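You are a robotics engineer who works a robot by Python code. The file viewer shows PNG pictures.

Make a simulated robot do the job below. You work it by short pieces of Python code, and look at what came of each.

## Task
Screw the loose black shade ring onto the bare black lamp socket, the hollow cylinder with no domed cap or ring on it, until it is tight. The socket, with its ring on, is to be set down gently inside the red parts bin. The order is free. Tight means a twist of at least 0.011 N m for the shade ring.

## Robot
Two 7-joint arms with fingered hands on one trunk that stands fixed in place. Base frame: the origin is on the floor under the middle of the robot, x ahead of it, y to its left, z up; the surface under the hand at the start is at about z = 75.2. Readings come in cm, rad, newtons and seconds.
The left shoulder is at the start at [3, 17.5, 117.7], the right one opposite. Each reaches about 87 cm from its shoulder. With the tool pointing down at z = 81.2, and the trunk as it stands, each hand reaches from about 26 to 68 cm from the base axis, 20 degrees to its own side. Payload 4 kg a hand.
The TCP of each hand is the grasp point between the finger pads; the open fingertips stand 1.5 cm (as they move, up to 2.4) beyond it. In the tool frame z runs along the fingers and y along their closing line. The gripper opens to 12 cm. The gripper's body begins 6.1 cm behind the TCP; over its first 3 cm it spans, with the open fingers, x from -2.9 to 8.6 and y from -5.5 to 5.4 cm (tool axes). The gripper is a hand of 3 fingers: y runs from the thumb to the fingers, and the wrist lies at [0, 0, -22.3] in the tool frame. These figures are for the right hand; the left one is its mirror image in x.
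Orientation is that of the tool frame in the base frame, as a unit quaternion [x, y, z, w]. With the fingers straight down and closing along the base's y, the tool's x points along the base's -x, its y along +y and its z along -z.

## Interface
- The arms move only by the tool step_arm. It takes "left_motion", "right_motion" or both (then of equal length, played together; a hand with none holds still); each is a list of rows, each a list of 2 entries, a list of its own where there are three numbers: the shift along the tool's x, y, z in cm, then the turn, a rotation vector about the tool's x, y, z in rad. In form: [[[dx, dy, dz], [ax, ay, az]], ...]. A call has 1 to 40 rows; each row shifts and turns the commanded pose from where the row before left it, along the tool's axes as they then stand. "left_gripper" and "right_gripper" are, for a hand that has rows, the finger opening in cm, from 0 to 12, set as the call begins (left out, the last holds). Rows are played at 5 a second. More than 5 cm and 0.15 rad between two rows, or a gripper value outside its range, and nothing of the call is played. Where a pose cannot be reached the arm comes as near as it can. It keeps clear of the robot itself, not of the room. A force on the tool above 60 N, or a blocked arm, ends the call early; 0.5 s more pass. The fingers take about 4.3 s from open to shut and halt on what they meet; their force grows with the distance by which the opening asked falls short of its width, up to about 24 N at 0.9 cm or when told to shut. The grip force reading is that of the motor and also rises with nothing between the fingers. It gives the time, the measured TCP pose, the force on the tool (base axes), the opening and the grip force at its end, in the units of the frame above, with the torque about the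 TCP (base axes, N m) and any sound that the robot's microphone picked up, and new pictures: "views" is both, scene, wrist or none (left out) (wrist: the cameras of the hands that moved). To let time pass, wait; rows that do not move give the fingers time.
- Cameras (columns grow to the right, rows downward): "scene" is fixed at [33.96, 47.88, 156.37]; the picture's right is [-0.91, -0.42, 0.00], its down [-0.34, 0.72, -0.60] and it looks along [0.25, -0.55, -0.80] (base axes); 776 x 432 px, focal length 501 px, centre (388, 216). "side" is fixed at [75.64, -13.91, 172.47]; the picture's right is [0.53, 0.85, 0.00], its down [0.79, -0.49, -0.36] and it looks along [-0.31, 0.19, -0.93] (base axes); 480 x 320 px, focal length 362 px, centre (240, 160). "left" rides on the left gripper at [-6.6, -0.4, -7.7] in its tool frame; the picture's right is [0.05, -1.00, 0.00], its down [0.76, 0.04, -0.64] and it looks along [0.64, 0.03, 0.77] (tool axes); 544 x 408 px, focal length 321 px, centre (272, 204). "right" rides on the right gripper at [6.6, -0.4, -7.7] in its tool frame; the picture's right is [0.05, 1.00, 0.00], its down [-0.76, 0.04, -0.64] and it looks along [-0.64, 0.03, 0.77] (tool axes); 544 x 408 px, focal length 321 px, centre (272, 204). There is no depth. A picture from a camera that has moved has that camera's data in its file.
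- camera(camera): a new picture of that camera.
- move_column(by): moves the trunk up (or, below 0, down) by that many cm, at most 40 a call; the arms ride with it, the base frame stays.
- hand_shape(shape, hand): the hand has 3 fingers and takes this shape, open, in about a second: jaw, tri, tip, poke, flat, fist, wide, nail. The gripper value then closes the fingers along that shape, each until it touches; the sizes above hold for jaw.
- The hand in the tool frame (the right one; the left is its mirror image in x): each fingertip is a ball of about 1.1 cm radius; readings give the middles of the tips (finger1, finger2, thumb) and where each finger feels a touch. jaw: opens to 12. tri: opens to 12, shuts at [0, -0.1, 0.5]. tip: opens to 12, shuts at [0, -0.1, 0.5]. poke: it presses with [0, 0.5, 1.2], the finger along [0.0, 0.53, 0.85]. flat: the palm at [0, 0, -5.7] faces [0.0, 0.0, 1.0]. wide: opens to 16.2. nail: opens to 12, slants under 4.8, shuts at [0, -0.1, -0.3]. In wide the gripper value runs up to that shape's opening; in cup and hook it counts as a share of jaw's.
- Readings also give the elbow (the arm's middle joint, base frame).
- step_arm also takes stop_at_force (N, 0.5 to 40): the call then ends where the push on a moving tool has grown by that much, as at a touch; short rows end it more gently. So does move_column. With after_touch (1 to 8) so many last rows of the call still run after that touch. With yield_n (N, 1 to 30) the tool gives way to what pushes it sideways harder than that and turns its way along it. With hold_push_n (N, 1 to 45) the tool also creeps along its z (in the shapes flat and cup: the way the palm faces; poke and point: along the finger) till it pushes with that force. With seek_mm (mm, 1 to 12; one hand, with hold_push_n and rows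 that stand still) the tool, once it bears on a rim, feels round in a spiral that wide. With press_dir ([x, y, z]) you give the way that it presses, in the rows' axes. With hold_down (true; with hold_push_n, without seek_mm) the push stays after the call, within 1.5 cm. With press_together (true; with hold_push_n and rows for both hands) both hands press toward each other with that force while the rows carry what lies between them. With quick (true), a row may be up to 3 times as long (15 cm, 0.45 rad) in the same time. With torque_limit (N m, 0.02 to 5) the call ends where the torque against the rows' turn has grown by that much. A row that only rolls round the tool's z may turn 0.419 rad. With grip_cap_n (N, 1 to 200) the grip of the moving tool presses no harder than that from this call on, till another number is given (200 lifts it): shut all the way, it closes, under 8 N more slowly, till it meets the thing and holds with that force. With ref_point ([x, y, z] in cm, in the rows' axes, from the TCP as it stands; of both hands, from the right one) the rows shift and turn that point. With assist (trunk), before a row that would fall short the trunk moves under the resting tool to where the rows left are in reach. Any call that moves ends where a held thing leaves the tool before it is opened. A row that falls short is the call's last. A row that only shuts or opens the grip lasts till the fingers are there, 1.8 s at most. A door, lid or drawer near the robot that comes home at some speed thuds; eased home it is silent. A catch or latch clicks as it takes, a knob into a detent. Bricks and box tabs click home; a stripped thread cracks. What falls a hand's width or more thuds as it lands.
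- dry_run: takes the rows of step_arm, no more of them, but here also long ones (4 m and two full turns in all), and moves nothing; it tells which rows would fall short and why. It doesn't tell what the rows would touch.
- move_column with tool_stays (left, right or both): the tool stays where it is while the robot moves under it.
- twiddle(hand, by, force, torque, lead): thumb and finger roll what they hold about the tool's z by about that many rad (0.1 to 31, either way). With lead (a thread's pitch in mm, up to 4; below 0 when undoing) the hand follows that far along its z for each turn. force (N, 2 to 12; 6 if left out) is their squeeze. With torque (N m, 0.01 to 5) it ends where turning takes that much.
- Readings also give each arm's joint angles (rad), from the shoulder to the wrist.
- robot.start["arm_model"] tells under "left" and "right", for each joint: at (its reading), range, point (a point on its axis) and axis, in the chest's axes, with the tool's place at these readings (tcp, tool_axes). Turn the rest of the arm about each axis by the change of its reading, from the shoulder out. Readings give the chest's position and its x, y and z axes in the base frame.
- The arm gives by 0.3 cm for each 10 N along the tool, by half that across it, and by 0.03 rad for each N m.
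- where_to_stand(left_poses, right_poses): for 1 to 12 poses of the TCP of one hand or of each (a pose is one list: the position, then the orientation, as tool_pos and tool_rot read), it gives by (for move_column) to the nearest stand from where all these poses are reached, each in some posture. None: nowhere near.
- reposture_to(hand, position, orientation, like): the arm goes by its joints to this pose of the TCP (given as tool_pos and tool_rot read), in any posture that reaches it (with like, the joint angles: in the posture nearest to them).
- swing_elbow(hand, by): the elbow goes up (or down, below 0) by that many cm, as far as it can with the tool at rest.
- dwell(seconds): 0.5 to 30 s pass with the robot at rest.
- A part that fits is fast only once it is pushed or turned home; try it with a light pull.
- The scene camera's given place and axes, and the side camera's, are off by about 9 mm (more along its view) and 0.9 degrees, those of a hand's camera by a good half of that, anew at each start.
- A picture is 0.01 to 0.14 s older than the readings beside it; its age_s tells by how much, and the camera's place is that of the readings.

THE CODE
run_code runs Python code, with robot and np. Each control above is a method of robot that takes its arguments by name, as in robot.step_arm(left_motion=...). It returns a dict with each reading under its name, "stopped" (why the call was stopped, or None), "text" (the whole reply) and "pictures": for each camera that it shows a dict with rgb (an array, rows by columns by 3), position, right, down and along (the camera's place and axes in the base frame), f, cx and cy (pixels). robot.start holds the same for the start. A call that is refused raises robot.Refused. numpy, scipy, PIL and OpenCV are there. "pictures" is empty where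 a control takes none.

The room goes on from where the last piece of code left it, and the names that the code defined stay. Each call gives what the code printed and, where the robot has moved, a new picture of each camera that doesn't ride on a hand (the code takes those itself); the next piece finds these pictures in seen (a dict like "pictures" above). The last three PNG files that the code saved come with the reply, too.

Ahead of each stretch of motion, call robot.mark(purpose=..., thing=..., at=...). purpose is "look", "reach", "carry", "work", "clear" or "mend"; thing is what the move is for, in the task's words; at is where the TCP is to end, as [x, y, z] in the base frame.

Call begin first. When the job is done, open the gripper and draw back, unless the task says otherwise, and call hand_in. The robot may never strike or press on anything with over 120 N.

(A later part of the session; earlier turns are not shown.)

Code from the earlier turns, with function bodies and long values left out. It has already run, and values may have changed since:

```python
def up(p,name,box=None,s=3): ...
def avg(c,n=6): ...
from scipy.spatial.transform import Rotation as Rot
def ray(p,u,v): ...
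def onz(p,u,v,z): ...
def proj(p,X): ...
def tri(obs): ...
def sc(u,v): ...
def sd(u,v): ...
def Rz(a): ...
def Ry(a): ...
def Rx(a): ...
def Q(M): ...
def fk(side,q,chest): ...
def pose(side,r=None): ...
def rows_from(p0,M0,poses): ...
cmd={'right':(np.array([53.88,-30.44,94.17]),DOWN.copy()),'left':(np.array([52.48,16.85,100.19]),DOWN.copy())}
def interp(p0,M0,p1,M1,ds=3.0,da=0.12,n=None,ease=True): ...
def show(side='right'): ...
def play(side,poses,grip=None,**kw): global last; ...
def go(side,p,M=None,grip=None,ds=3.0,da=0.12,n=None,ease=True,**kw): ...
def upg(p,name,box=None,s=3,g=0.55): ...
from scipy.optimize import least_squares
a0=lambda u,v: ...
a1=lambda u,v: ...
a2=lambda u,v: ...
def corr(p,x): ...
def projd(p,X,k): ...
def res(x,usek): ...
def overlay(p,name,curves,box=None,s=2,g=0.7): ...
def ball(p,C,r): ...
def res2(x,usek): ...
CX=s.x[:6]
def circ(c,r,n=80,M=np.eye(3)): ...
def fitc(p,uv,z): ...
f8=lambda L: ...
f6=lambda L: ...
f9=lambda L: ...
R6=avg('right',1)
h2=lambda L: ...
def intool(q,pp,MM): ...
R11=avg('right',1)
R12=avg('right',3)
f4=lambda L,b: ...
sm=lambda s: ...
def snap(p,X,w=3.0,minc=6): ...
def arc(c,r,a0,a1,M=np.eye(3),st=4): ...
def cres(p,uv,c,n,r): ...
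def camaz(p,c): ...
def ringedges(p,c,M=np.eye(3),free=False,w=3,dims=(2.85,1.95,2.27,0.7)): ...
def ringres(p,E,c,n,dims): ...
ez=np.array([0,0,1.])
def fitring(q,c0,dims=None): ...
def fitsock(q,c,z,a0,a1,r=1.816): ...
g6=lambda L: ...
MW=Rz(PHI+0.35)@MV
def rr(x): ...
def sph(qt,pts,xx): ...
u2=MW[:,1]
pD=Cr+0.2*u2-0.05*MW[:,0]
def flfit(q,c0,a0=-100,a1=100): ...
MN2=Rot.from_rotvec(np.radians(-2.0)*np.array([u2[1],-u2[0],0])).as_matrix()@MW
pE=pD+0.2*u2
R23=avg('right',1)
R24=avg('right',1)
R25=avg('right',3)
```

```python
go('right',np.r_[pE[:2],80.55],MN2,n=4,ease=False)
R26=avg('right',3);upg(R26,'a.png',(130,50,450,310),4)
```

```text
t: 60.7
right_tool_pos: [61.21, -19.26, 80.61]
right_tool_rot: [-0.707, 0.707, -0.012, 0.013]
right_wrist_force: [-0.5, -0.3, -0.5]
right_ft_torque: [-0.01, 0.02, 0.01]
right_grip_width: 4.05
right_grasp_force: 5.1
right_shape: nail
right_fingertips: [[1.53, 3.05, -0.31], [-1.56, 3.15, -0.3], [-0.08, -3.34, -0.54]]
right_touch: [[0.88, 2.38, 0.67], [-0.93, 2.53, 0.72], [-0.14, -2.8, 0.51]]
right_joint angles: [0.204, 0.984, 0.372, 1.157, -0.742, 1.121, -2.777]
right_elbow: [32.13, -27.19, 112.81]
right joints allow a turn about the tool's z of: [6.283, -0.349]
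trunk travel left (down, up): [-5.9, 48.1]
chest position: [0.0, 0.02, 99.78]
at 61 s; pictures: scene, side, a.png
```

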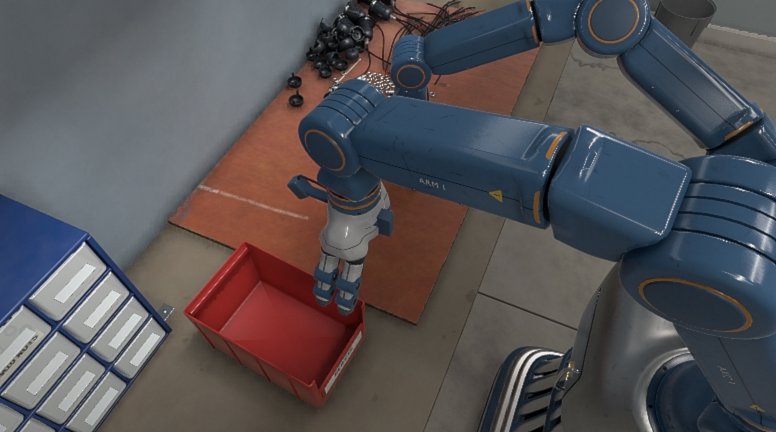

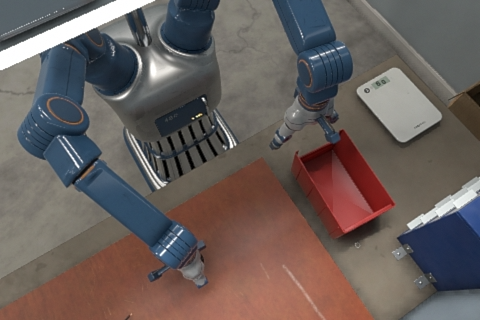

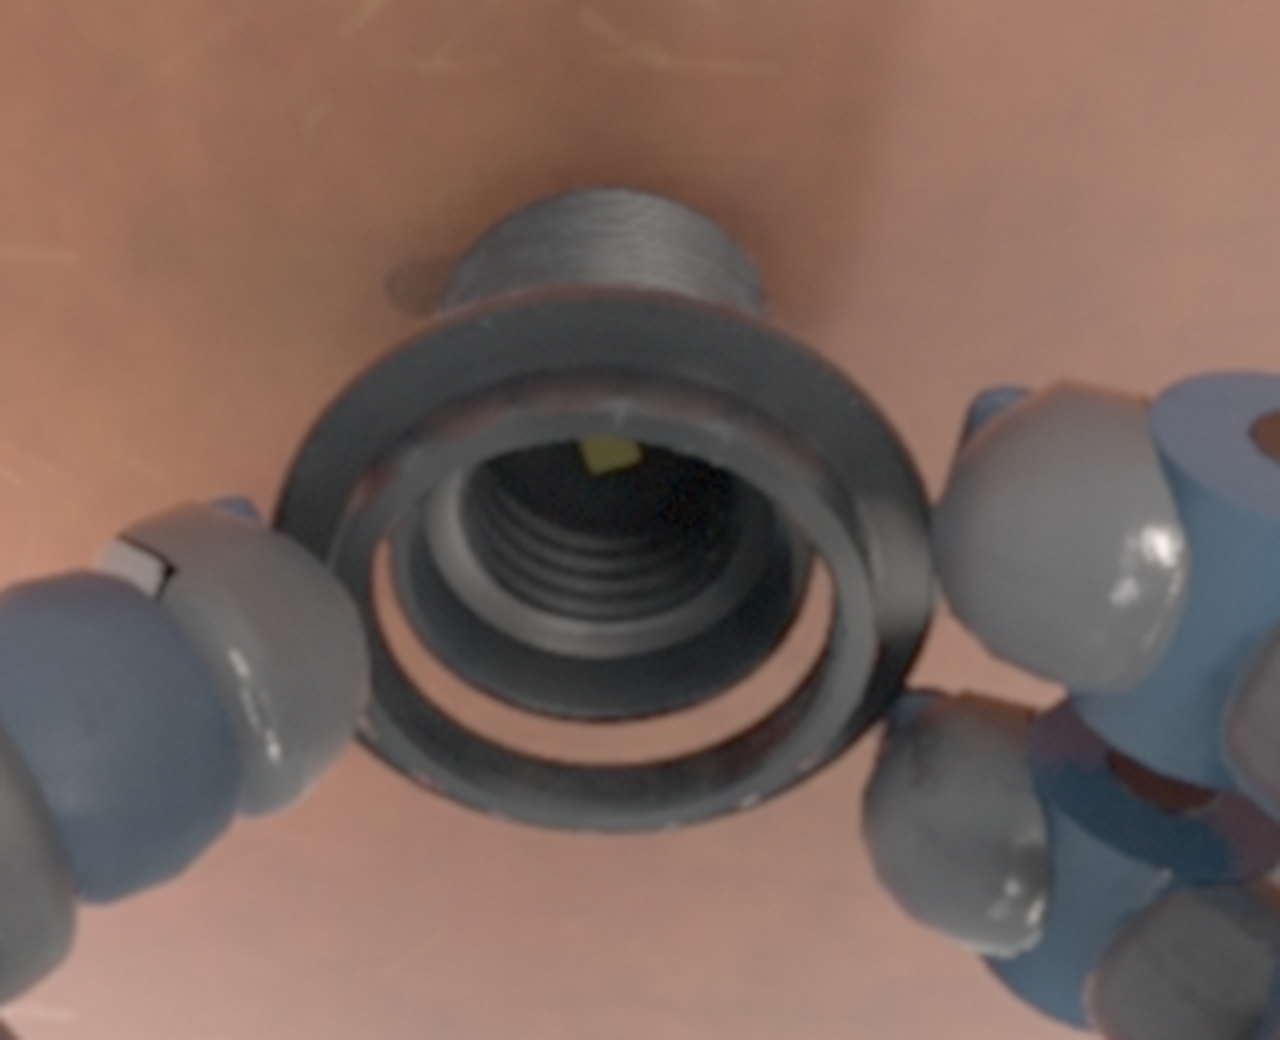

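```python
def zpos(z): return (np.r_[pE[:2],z],MN2)
robot.mark(purpose="work",thing="black shade ring",at=[pE[0],pE[1],79.7])
play('right',[zpos(z) for z in [80.4,80.25,80.1,80.0,79.9,79.9,79.9,79.9]])
R27=avg('right',1);upg(R27,'a.png',(130,50,450,310),4)
```

```text
t: 62.4
right_tool_pos: [61.2, -19.2, 79.86]
right_tool_rot: [-0.707, 0.707, -0.012, 0.013]
right_wrist_force: [-0.5, 0.8, 0.9]
right_mean force: [-0.1, 0.02, -0.12]
right_ft_torque: [0.05, 0.0, 0.02]
right_grip_width: 3.72
right_grasp_force: 2.4
right_shape: nail
right_fingertips: [[1.56, 2.78, -0.39], [-1.53, 2.9, -0.37], [0.04, -2.96, -0.51]]
right_touch: [-, [-1.36, 2.2, 0.34], [-0.28, -2.63, 0.89]]
right_joint angles: [0.204, 0.995, 0.367, 1.161, -0.747, 1.108, -2.773]
right_elbow: [32.18, -27.2, 112.66]
right joints allow a turn about the tool's z of: [6.283, -0.349]
trunk travel left (down, up): [-5.9, 48.1]
chest position: [0.01, 0.02, 99.78]
at 62 s; pictures: scene, side, a.png
```

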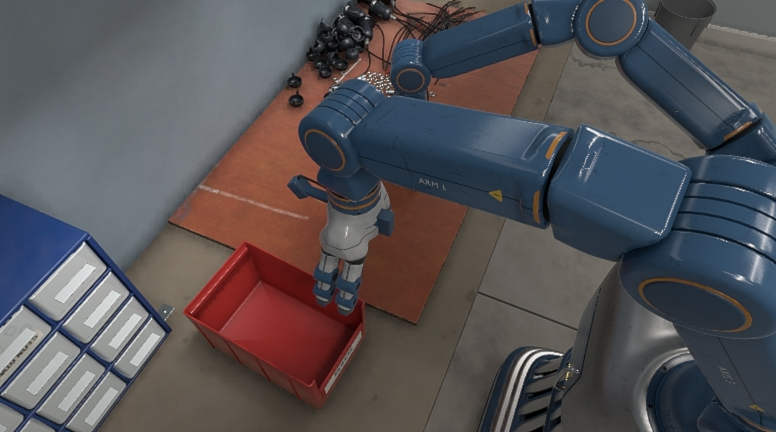

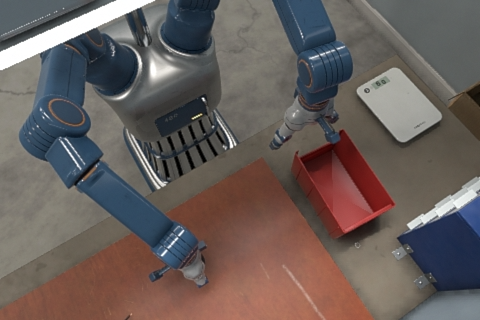

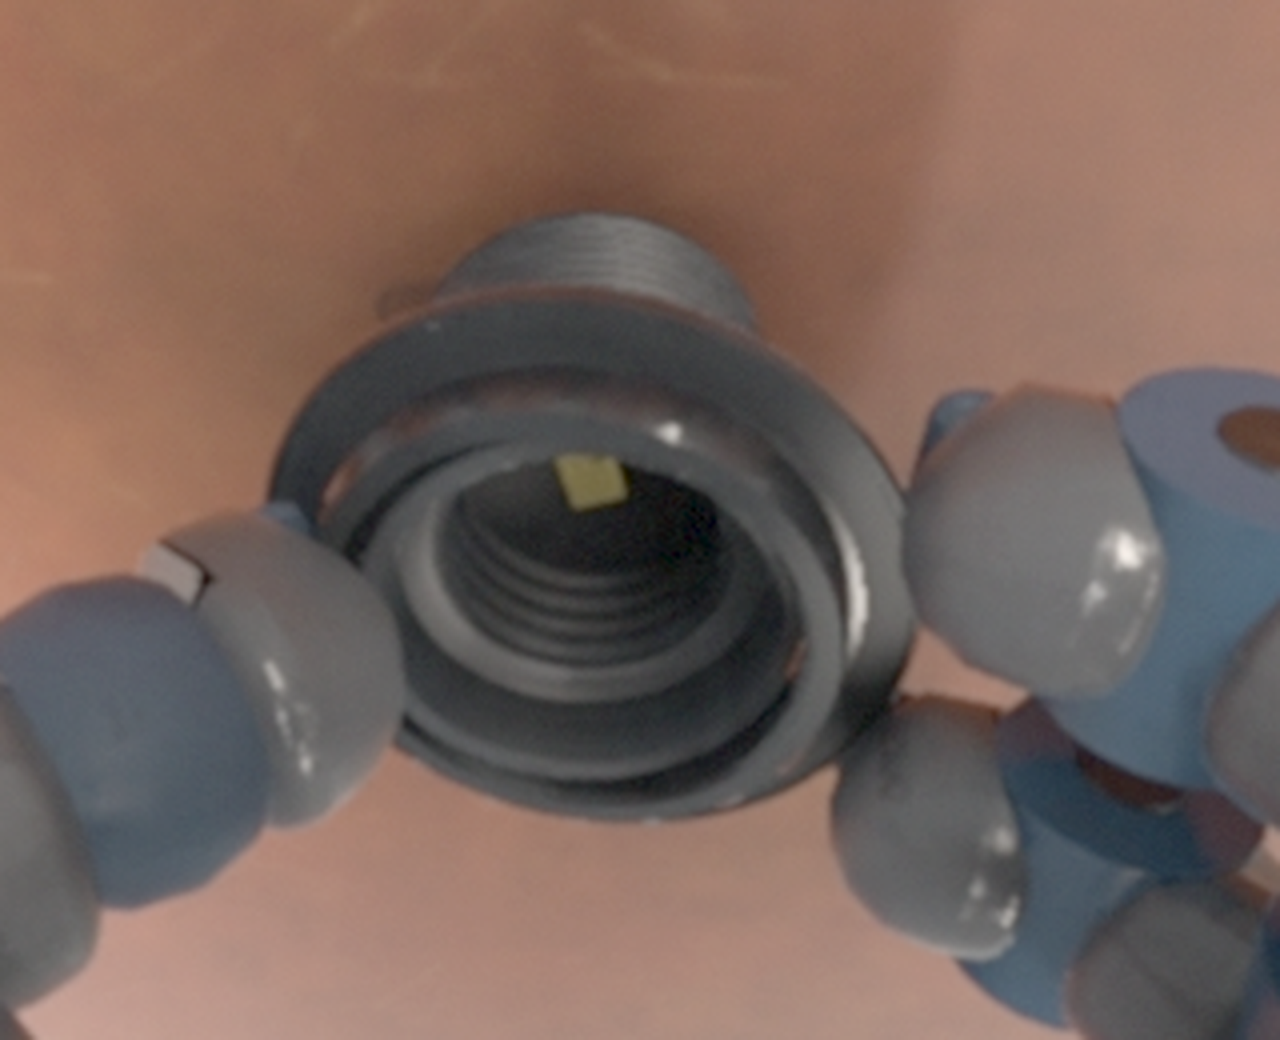

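```python
R28=avg('right',8);upg(R28,'a.png',(130,50,450,310),4)
```

```text
at 62 s; pictures: a.png
```

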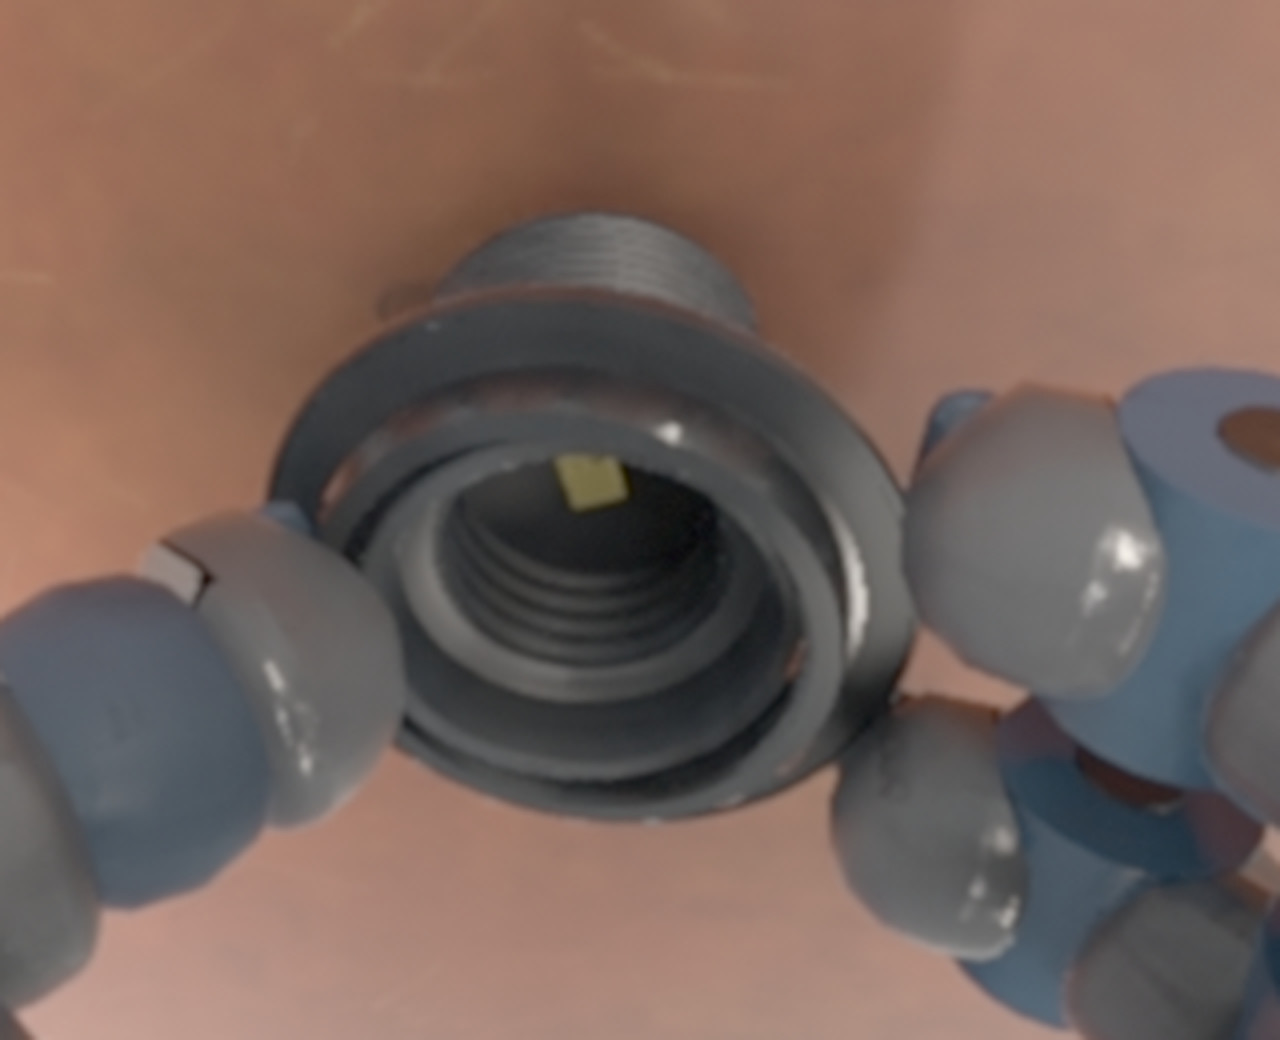

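```python
b=(130,50)
def ringfit2(q,Ef,Ei,Eo,c0):
    def rr(x):
        n=Rot.from_rotvec([x[3],x[4],0]).apply(ez)
        return np.r_[cres(q,np.array(Ef),x[:3]+0.05*n,n,2.85),cres(q,np.array(Ei),x[:3]+0.68*n,n,1.955),cres(q,np.array(Eo),x[:3]+0.68*n,n,2.27)]
    s=least_squares(rr,[*c0,0,0]);return s.x,np.std(s.fun)
q=corr(R28,CX)
x28=ringfit2(q,f4([(266,500),(290,420),(370,338),(470,295),(570,286),(680,308),(780,360),(860,430),(905,495),(914,640),(895,695)],b),
  f4([(375,520),(440,462),(540,442),(640,462),(730,512),(790,580),(808,660),(780,730),(700,780),(600,795)],b),f4([(450,778),(540,813),(630,824),(730,808)],b),[61.5,-19.3,79.2]);print(x28)
print('sock',fitc(q,f4([(445,285),(480,245),(540,218),(600,211),(660,224),(715,258)],b),75.15))
q=corr(R26,CX)
x26=ringfit2(q,f4([(273,520),(300,440),(370,358),(480,302),(600,286),(720,305),(830,362),(905,445),(932,510),(935,610),(905,690)],b),
  f4([(392,530),(470,465),(600,432),(720,455),(800,515),(838,600)],b),f4([(420,782),(500,818),(610,833),(720,817)],b),[61.5,-19.3,79.6]);print(x26)
print('sock',fitc(q,f4([(450,280),(485,228),(545,196),(610,188),(670,200),(725,235)],b),75.15))
for z in [79.1,79.2,79.3,79.4]: print(z,fitc(q,f4([(388,540),(400,600),(450,665),(520,705),(600,720),(690,705),(760,665),(805,605),(816,560)],b),z))
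q=corr(R28,CX);x=x28[0];Mr=Rot.from_rotvec([x[3],x[4],0]).as_matrix()
overlay(q,'o.png',[(circ(x[:3],2.85,M=Mr),'yellow'),(circ(x[:3]+0.68*Mr[:,2],1.955,M=Mr),'red')],box=(130,50,450,310),s=4,g=0.55)
```

```text
(array([ 61.641, -19.245,  78.76 ,  -0.022,   0.145]), np.float64(0.028932212813621776))
sock (array([ 61.695, -19.278,   1.837]), np.float64(0.013533834059624938))
(array([ 61.457, -19.227,  79.628,   0.069,   0.003]), np.float64(0.022048347691455947))
sock (array([ 61.57 , -19.137,   1.874]), np.float64(0.018781062365606838))
79.1 (array([ 61.474, -19.091,   1.919]), np.float64(0.017617682654590183))
79.2 (array([ 61.477, -19.171,   1.898]), np.float64(0.01742341078503995))
79.3 (array([ 61.481, -19.251,   1.876]), np.float64(0.01722913891654554))
79.4 (array([ 61.484, -19.331,   1.855]), np.float64(0.017034867052084346))
at 62 s; pictures: o.png
```

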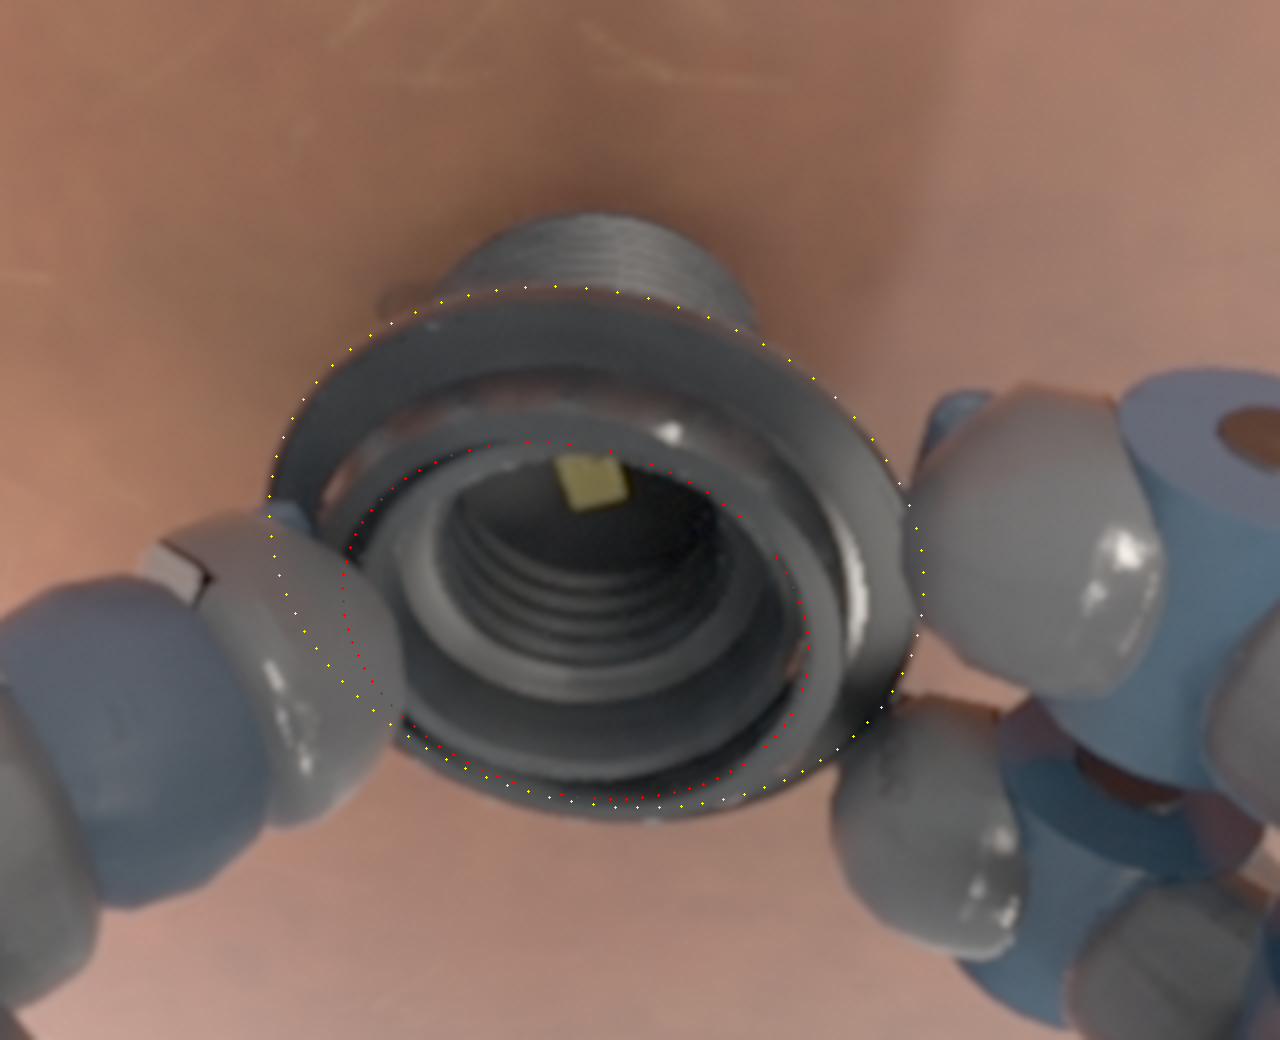

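```python
pp,MM=pose('right')
p0,M0=cmd['right']
rc3=M0.T@(x28[0][:3]-np.array([61.22,-19.22,79.9]));print(rc3)
Cc=p0+M0@rc3
M3=Rot.from_rotvec([0.02,-0.145,0]).as_matrix()@M0
robot.mark(purpose="mend",thing="black shade ring",at=list(Cc-M3@rc3))
poses=[(p0,M0)]*2+[(Cc+[0,0,0.05*i/5]-M@rc3,M) for i,(p,M) in enumerate(interp(p0,M0,p0,M3,n=5),1)]
poses+=[poses[-1]]*3
play('right',poses,grip=3.1,grip_cap_n=5)
R29=avg('right',1);upg(R29,'a.png',(130,50,450,310),4)
```

```text
[ 0.023 -0.381  1.154]
t: 64.6
right_tool_pos: [61.03, -19.23, 79.87]
right_tool_rot: [-0.703, 0.705, -0.055, 0.07]
right_wrist_force: [0.3, 0.3, -0.6]
right_mean force: [0.27, -0.17, 0.08]
right_ft_torque: [0.0, -0.01, -0.02]
right_grip_width: 3.65
right_grasp_force: 3.4
right_shape: nail
right_fingertips: [[1.56, 2.78, -0.39], [-1.49, 2.87, -0.28], [0.04, -2.96, -0.51]]
right_touch: [-, [-1.16, 2.24, 0.54], [-0.29, -2.68, 0.93]]
right_joint angles: [0.239, 0.894, 0.353, 1.372, -0.808, 0.874, -2.683]
right_elbow: [30.6, -28.78, 114.76]
right joints allow a turn about the tool's z of: [6.283, -0.349]
trunk travel left (down, up): [-5.9, 48.1]
chest position: [0.01, 0.02, 99.78]
at 65 s; pictures: scene, side, a.png
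```

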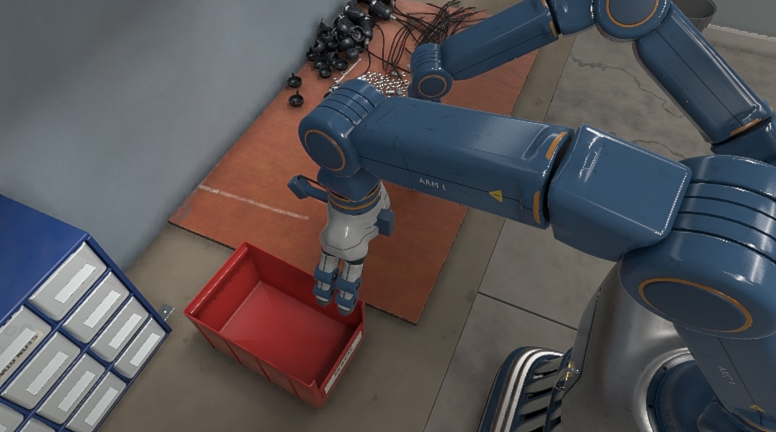

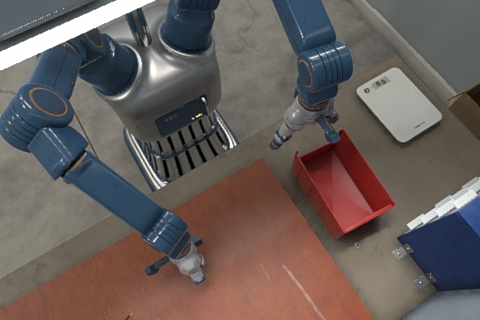

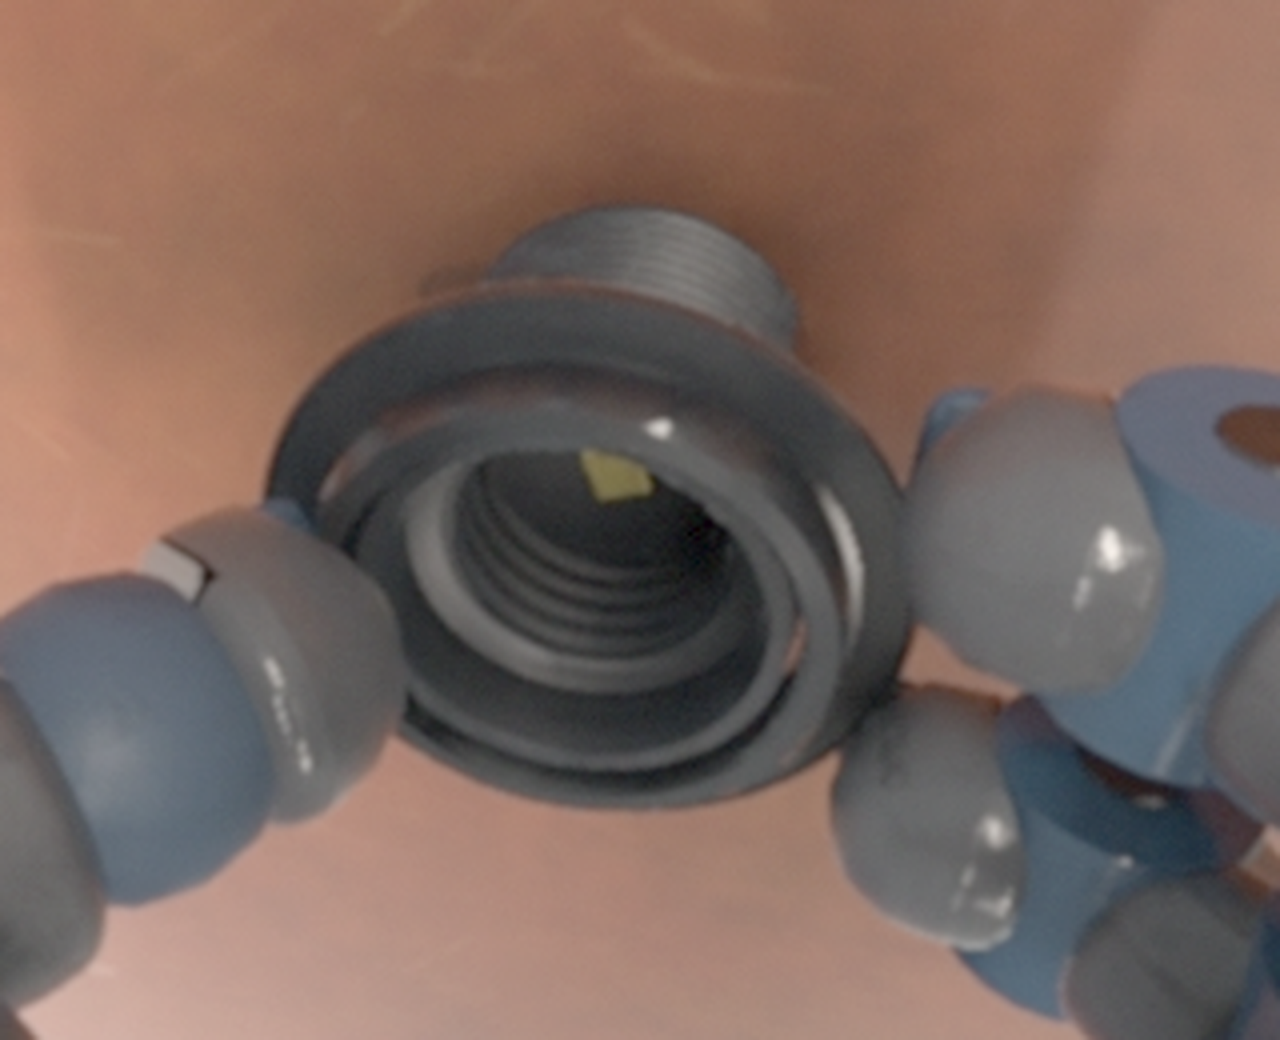

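```python
def screw(ang,rcv,dz=0,step=0.14):
    p0,M0=cmd['right'];C=p0+M0@rcv;n=int(np.ceil(abs(ang)/step));out=[]
    for i in range(1,n+1):
        M=Rz(-ang*i/n)@M0;out.append((C+[0,0,dz*i/n]-M@rcv,M))
    return out
robot.mark(purpose="work",thing="black shade ring",at=list(cmd['right'][0]))
poses=screw(1.57,rc3,dz=-0.05);poses+=[poses[-1]]*3
play('right',poses,grip=2.7)
R30=avg('right',1);upg(R30,'a.png',(130,50,450,310),4)
```

```text
t: 67.7
right_tool_pos: [61.69, -18.57, 79.82]
right_tool_rot: [0.001, 0.996, -0.089, 0.011]
right_wrist_force: [-0.7, 0.9, -0.6]
right_mean force: [0.4, 0.15, 0.25]
right_ft_torque: [0.0, -0.02, -0.01]
right_grip_width: 3.6
right_grasp_force: 5.1
right_shape: nail
right_fingertips: [[1.65, 2.72, -0.31], [-1.43, 2.8, -0.3], [0.04, -2.96, -0.51]]
right_touch: [[1.15, 2.0, 0.44], [-1.3, 2.2, 0.41], [-0.27, -2.65, 0.88]]
right_joint angles: [-0.068, 1.023, -0.023, 1.107, -0.579, 1.098, -1.223]
right_elbow: [33.21, -20.44, 113.86]
right joints allow a turn about the tool's z of: [4.887, -1.92]
trunk travel left (down, up): [-5.9, 48.1]
chest position: [0.01, 0.02, 99.78]
at 68 s; pictures: scene, side, a.png
```

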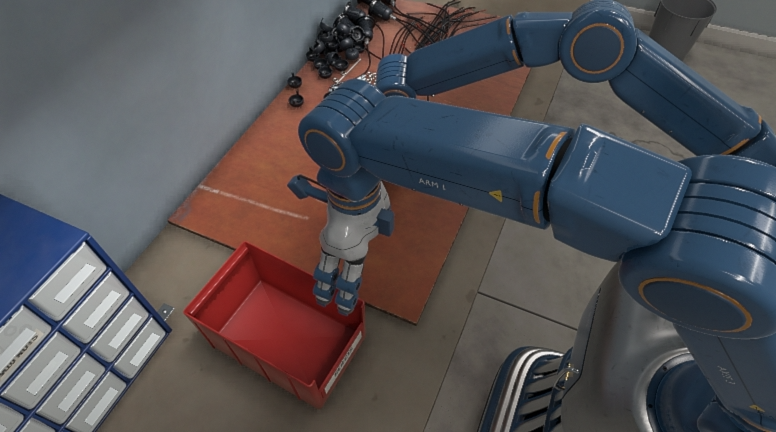

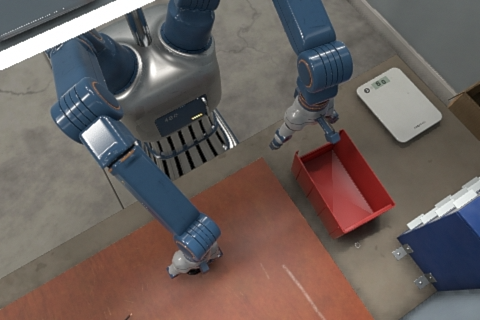

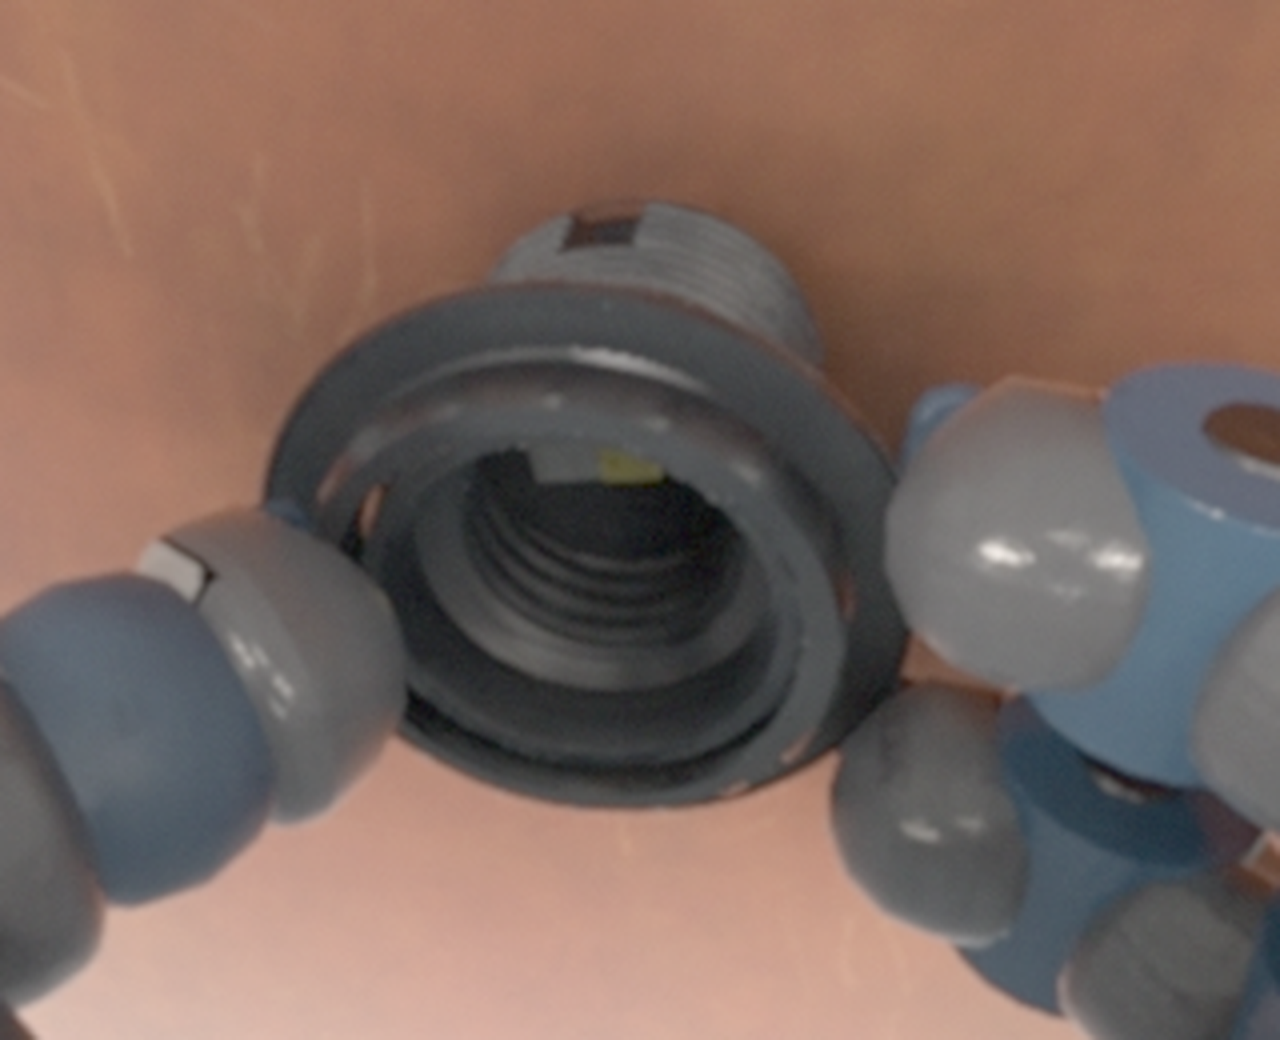

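```python
p0,M0=cmd['right']
play('right',[(p0-[0,0,z],M0) for z in [0.1,0.2,0.3,0.3,0.3,0.3]],stop_at_force=3)
R31=avg('right',1);upg(R31,'a.png',(130,50,450,310),4)
```

```text
t: 69.1
right_tool_pos: [61.77, -18.66, 79.48]
right_tool_rot: [0.0, 0.996, -0.089, 0.01]
right_wrist_force: [0.4, 0.6, 0.2]
right_mean force: [0.07, -0.21, 0.11]
right_ft_torque: [-0.02, -0.02, 0.02]
right_grip_width: 3.6
right_grasp_force: 4.3
right_shape: nail
right_fingertips: [[1.65, 2.72, -0.31], [-1.43, 2.8, -0.3], [0.04, -2.96, -0.51]]
right_touch: [[1.07, 2.06, 0.43], [-1.06, 2.25, 0.42], [-0.29, -2.63, 0.83]]
right_joint angles: [-0.066, 1.031, -0.023, 1.101, -0.581, 1.094, -1.223]
right_elbow: [33.47, -20.47, 113.71]
right joints allow a turn about the tool's z of: [4.887, -1.92]
trunk travel left (down, up): [-5.9, 48.1]
chest position: [0.01, 0.02, 99.78]
at 69 s; pictures: scene, side, a.png
```

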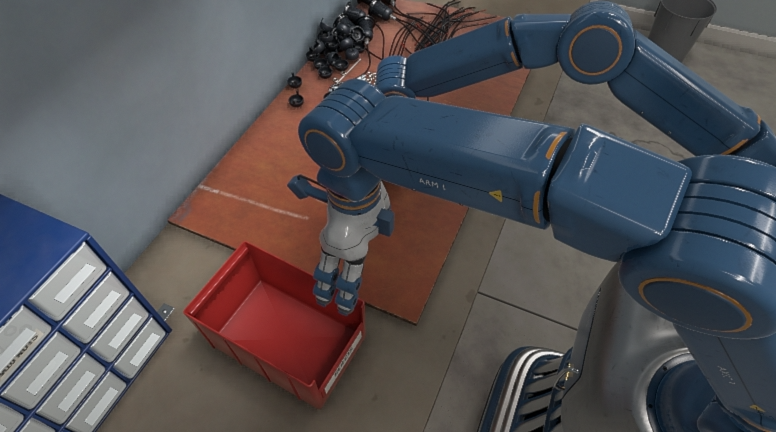

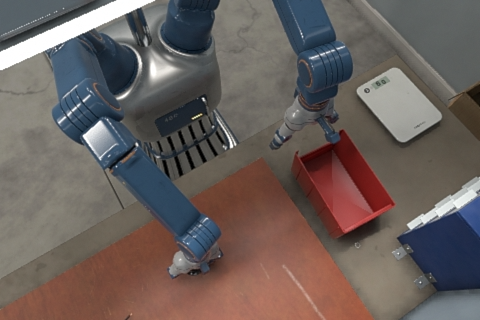

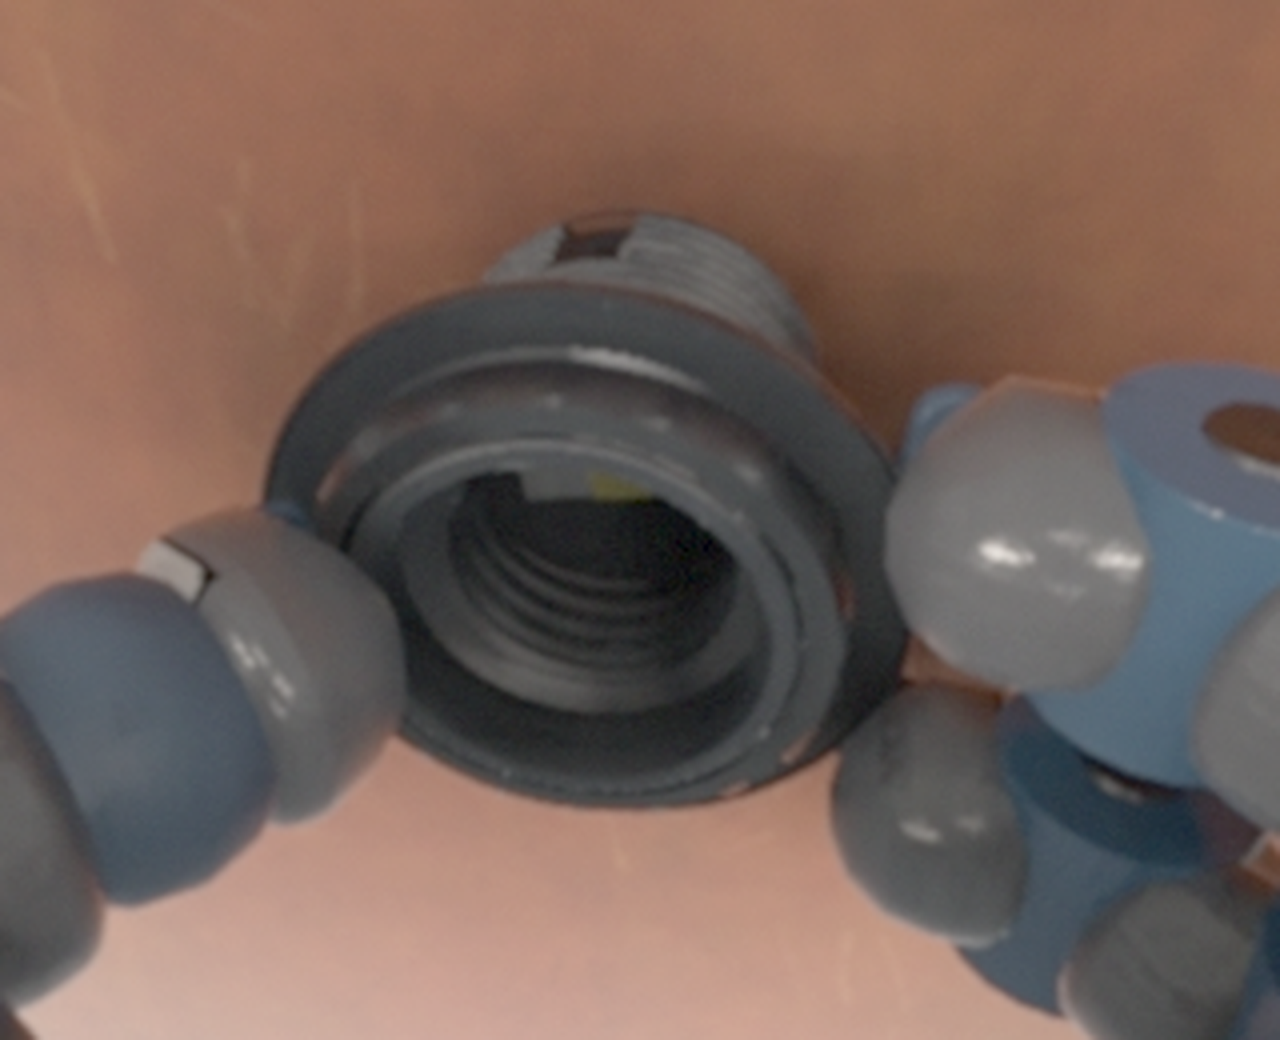

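```python
p0,M0=cmd['right']
robot.mark(purpose="mend",thing="black shade ring",at=list(p0+[0,0,1.9]))
go('right',p0+[0,0.04,1.9],M0,n=7)
R32=avg('right',6);upg(R32,'a.png',(130,50,450,310),4)
```

```text
t: 71.0
right_tool_pos: [61.72, -18.47, 81.51]
right_tool_rot: [0.0, 0.996, -0.089, 0.011]
right_wrist_force: [0.1, 0.0, -0.6]
right_ft_torque: [-0.02, 0.03, 0.0]
right_grip_width: 3.6
right_grasp_force: 5.3
right_shape: nail
right_fingertips: [[1.65, 2.72, -0.31], [-1.43, 2.8, -0.3], [0.04, -2.96, -0.51]]
right_touch: [[1.11, 2.04, 0.32], [-1.13, 2.24, 0.4], [-0.27, -2.7, 0.85]]
right_joint angles: [-0.077, 1.0, -0.017, 1.103, -0.574, 1.126, -1.23]
right_elbow: [32.87, -20.53, 114.59]
right joints allow a turn about the tool's z of: [4.887, -1.92]
trunk travel left (down, up): [-5.9, 48.1]
chest position: [0.01, 0.02, 99.78]
at 71 s; pictures: scene, side, a.png
```

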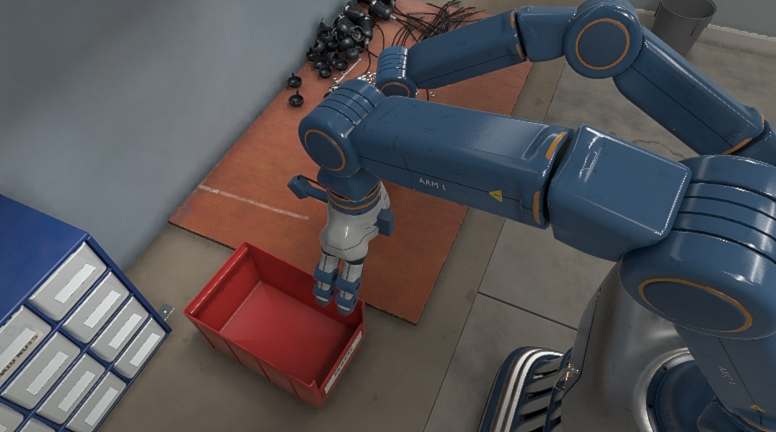

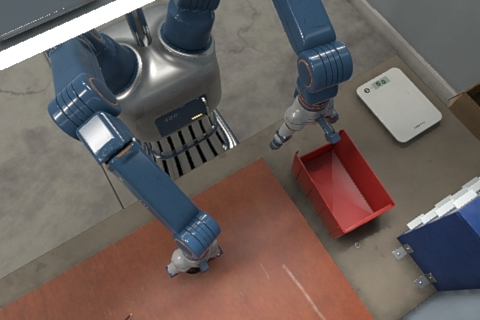

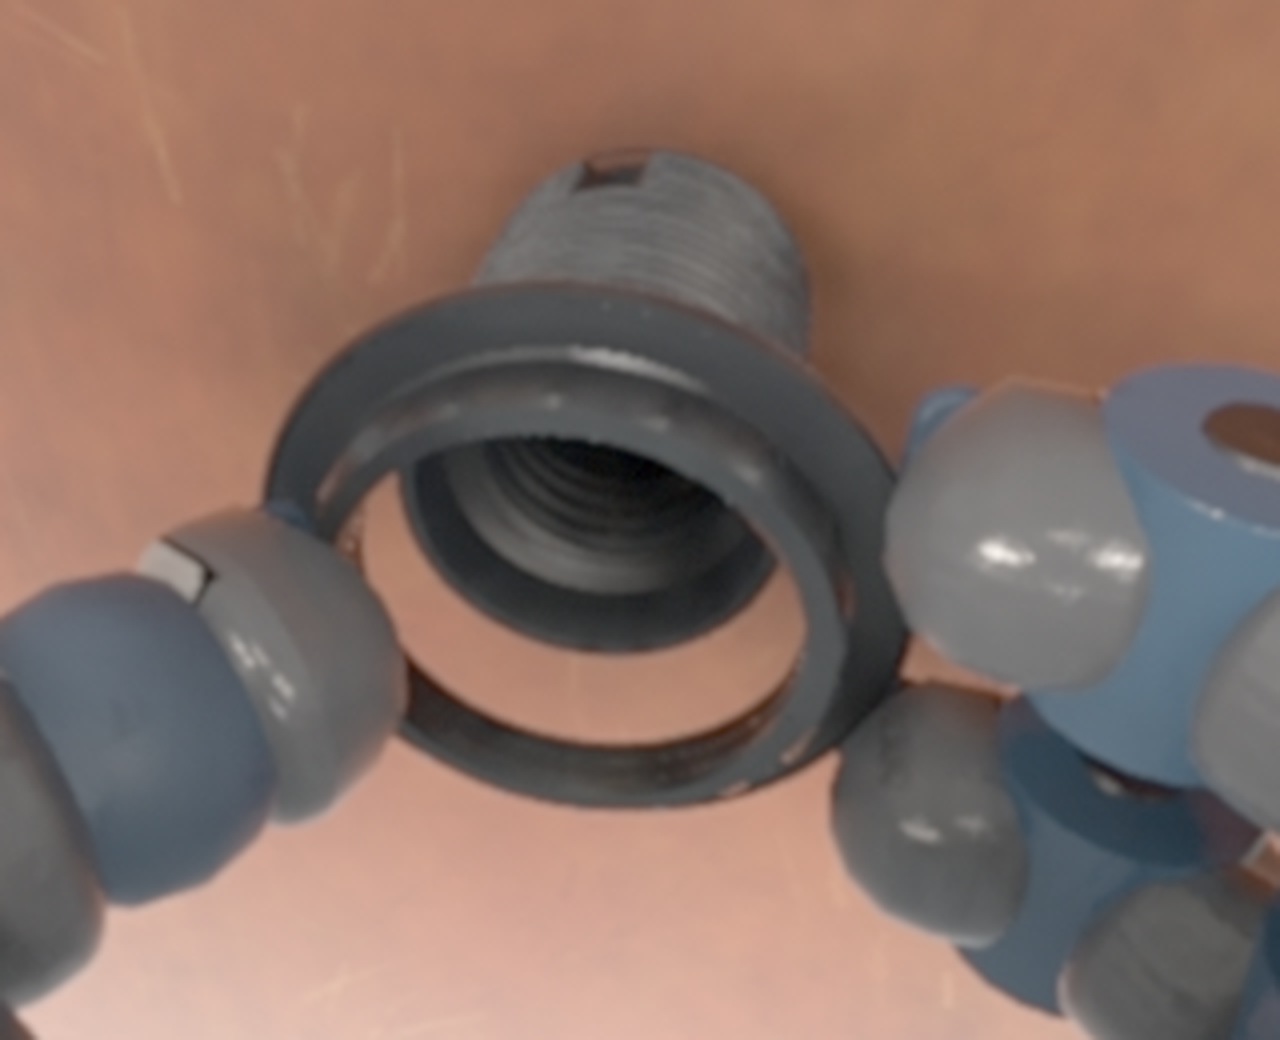

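```python
q=corr(R32,CX);pp,MM=pose('right')
# reference: the same fit on pictures where the ring lay level on the mat
def ringfit3(q,x0,dims=(2.85,1.94,2.27,0.68)):
    x=np.array(x0,float);Rf,Ri,Ro,H=dims
    for it in range(4):
        M=Rot.from_rotvec([x[3],x[4],0]).as_matrix();c=x[:3];A=camaz(q,c);n=M[:,2];w=4 if it==0 else 2
        E=[snap(q,arc(c+0.05*n,Rf,A-60,A+70,M,2),w),snap(q,arc(c,Ri,A+125,A+235,M,3),w),snap(q,arc(c+H*n,Ro,A+160,A+200,M,3),w)]
        def rr(x):
            n=Rot.from_rotvec([x[3],x[4],0]).apply(ez);c=x[:3]
            return np.r_[cres(q,E[0],c+0.05*n,n,Rf),cres(q,E[1],c,n,Ri),cres(q,E[2],c+H*n,n,Ro)]
        s=least_squares(rr,x,loss='soft_l1',f_scale=0.015);x=s.x
    return x,round(np.std(s.fun),4),[len(e) for e in E]
print('R11',ringfit3(corr(R11,CX),[66.35,-21.27,75.1,0,0]))
print('R12',ringfit3(corr(R12,CX),[66.35,-21.37,75.1,0,0]))
print('R6',ringfit3(corr(R6,CX),[66.8,-20.8,75.1,0,0]))
x32=ringfit3(q,[*(pp+MM@rc3),0,0]);print('now',x32, pp+MM@rc3)
print('sock',fitc(q,f4([(520,207),(560,170),(660,149),(720,168),(770,208),(800,260)],b),75.15))
for z in [79.1,79.2,79.3]: print(z,fitc(q,f4([(398,480),(412,535),(460,595),(530,638),(610,655),(690,643),(745,610),(775,570)],b),z))
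print(cmd['right'][0])
```

```text
R11 (array([ 66.353, -21.277,  75.066,  -0.024,  -0.019]), np.float64(0.0276), [63, 37, 11])
R12 (array([ 66.453, -21.283,  75.184,  -0.029,  -0.018]), np.float64(0.03), [64, 37, 14])
R6 (array([ 66.819, -20.867,  75.129,  -0.029,  -0.022]), np.float64(0.0155), [62, 36, 14])
now (array([ 61.764, -19.065,  80.478,  -0.004,  -0.013]), np.float64(0.0105), [52, 37, 0]) [ 61.721 -19.05   80.442]
sock (array([ 61.862, -19.263,   1.846]), np.float64(0.006370924703478886))
79.1 (array([ 61.967, -19.234,   1.891]), np.float64(0.01216676602488631))
79.2 (array([ 61.891, -19.222,   1.871]), np.float64(0.012042191076923725))
79.3 (array([ 61.815, -19.209,   1.852]), np.float64(0.011917616131259079))
[ 61.534 -18.652  81.427]
at 71 s; pictures: none, as the robot has not moved
```

```python
p0,M0=cmd['right']
robot.mark(purpose="carry",thing="black shade ring",at=list(p0+[0.07,-0.12,-1.3]))
go('right',p0+[0.07,-0.12,-0.95],M0,n=4)
R33=avg('right',4);upg(R33,'a.png',(130,50,450,310),4)
```

```text
t: 72.0
right_tool_pos: [61.65, -18.82, 80.34]
right_tool_rot: [0.0, 0.996, -0.089, 0.01]
right_wrist_force: [-0.5, -0.2, 0.2]
right_ft_torque: [0.01, -0.01, 0.03]
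right_grip_width: 3.6
right_grasp_force: 4.9
right_shape: nail
right_fingertips: [[1.65, 2.72, -0.31], [-1.43, 2.8, -0.3], [0.04, -2.96, -0.51]]
right_touch: [[1.1, 2.03, 0.32], [-1.23, 2.12, 0.38], [-0.35, -2.67, 0.95]]
right_joint angles: [-0.068, 1.019, -0.021, 1.098, -0.578, 1.11, -1.23]
right_elbow: [33.33, -20.45, 113.68]
right joints allow a turn about the tool's z of: [4.887, -1.92]
trunk travel left (down, up): [-5.9, 48.1]
chest position: [0.01, 0.02, 99.78]
at 72 s; pictures: scene, side, a.png
```

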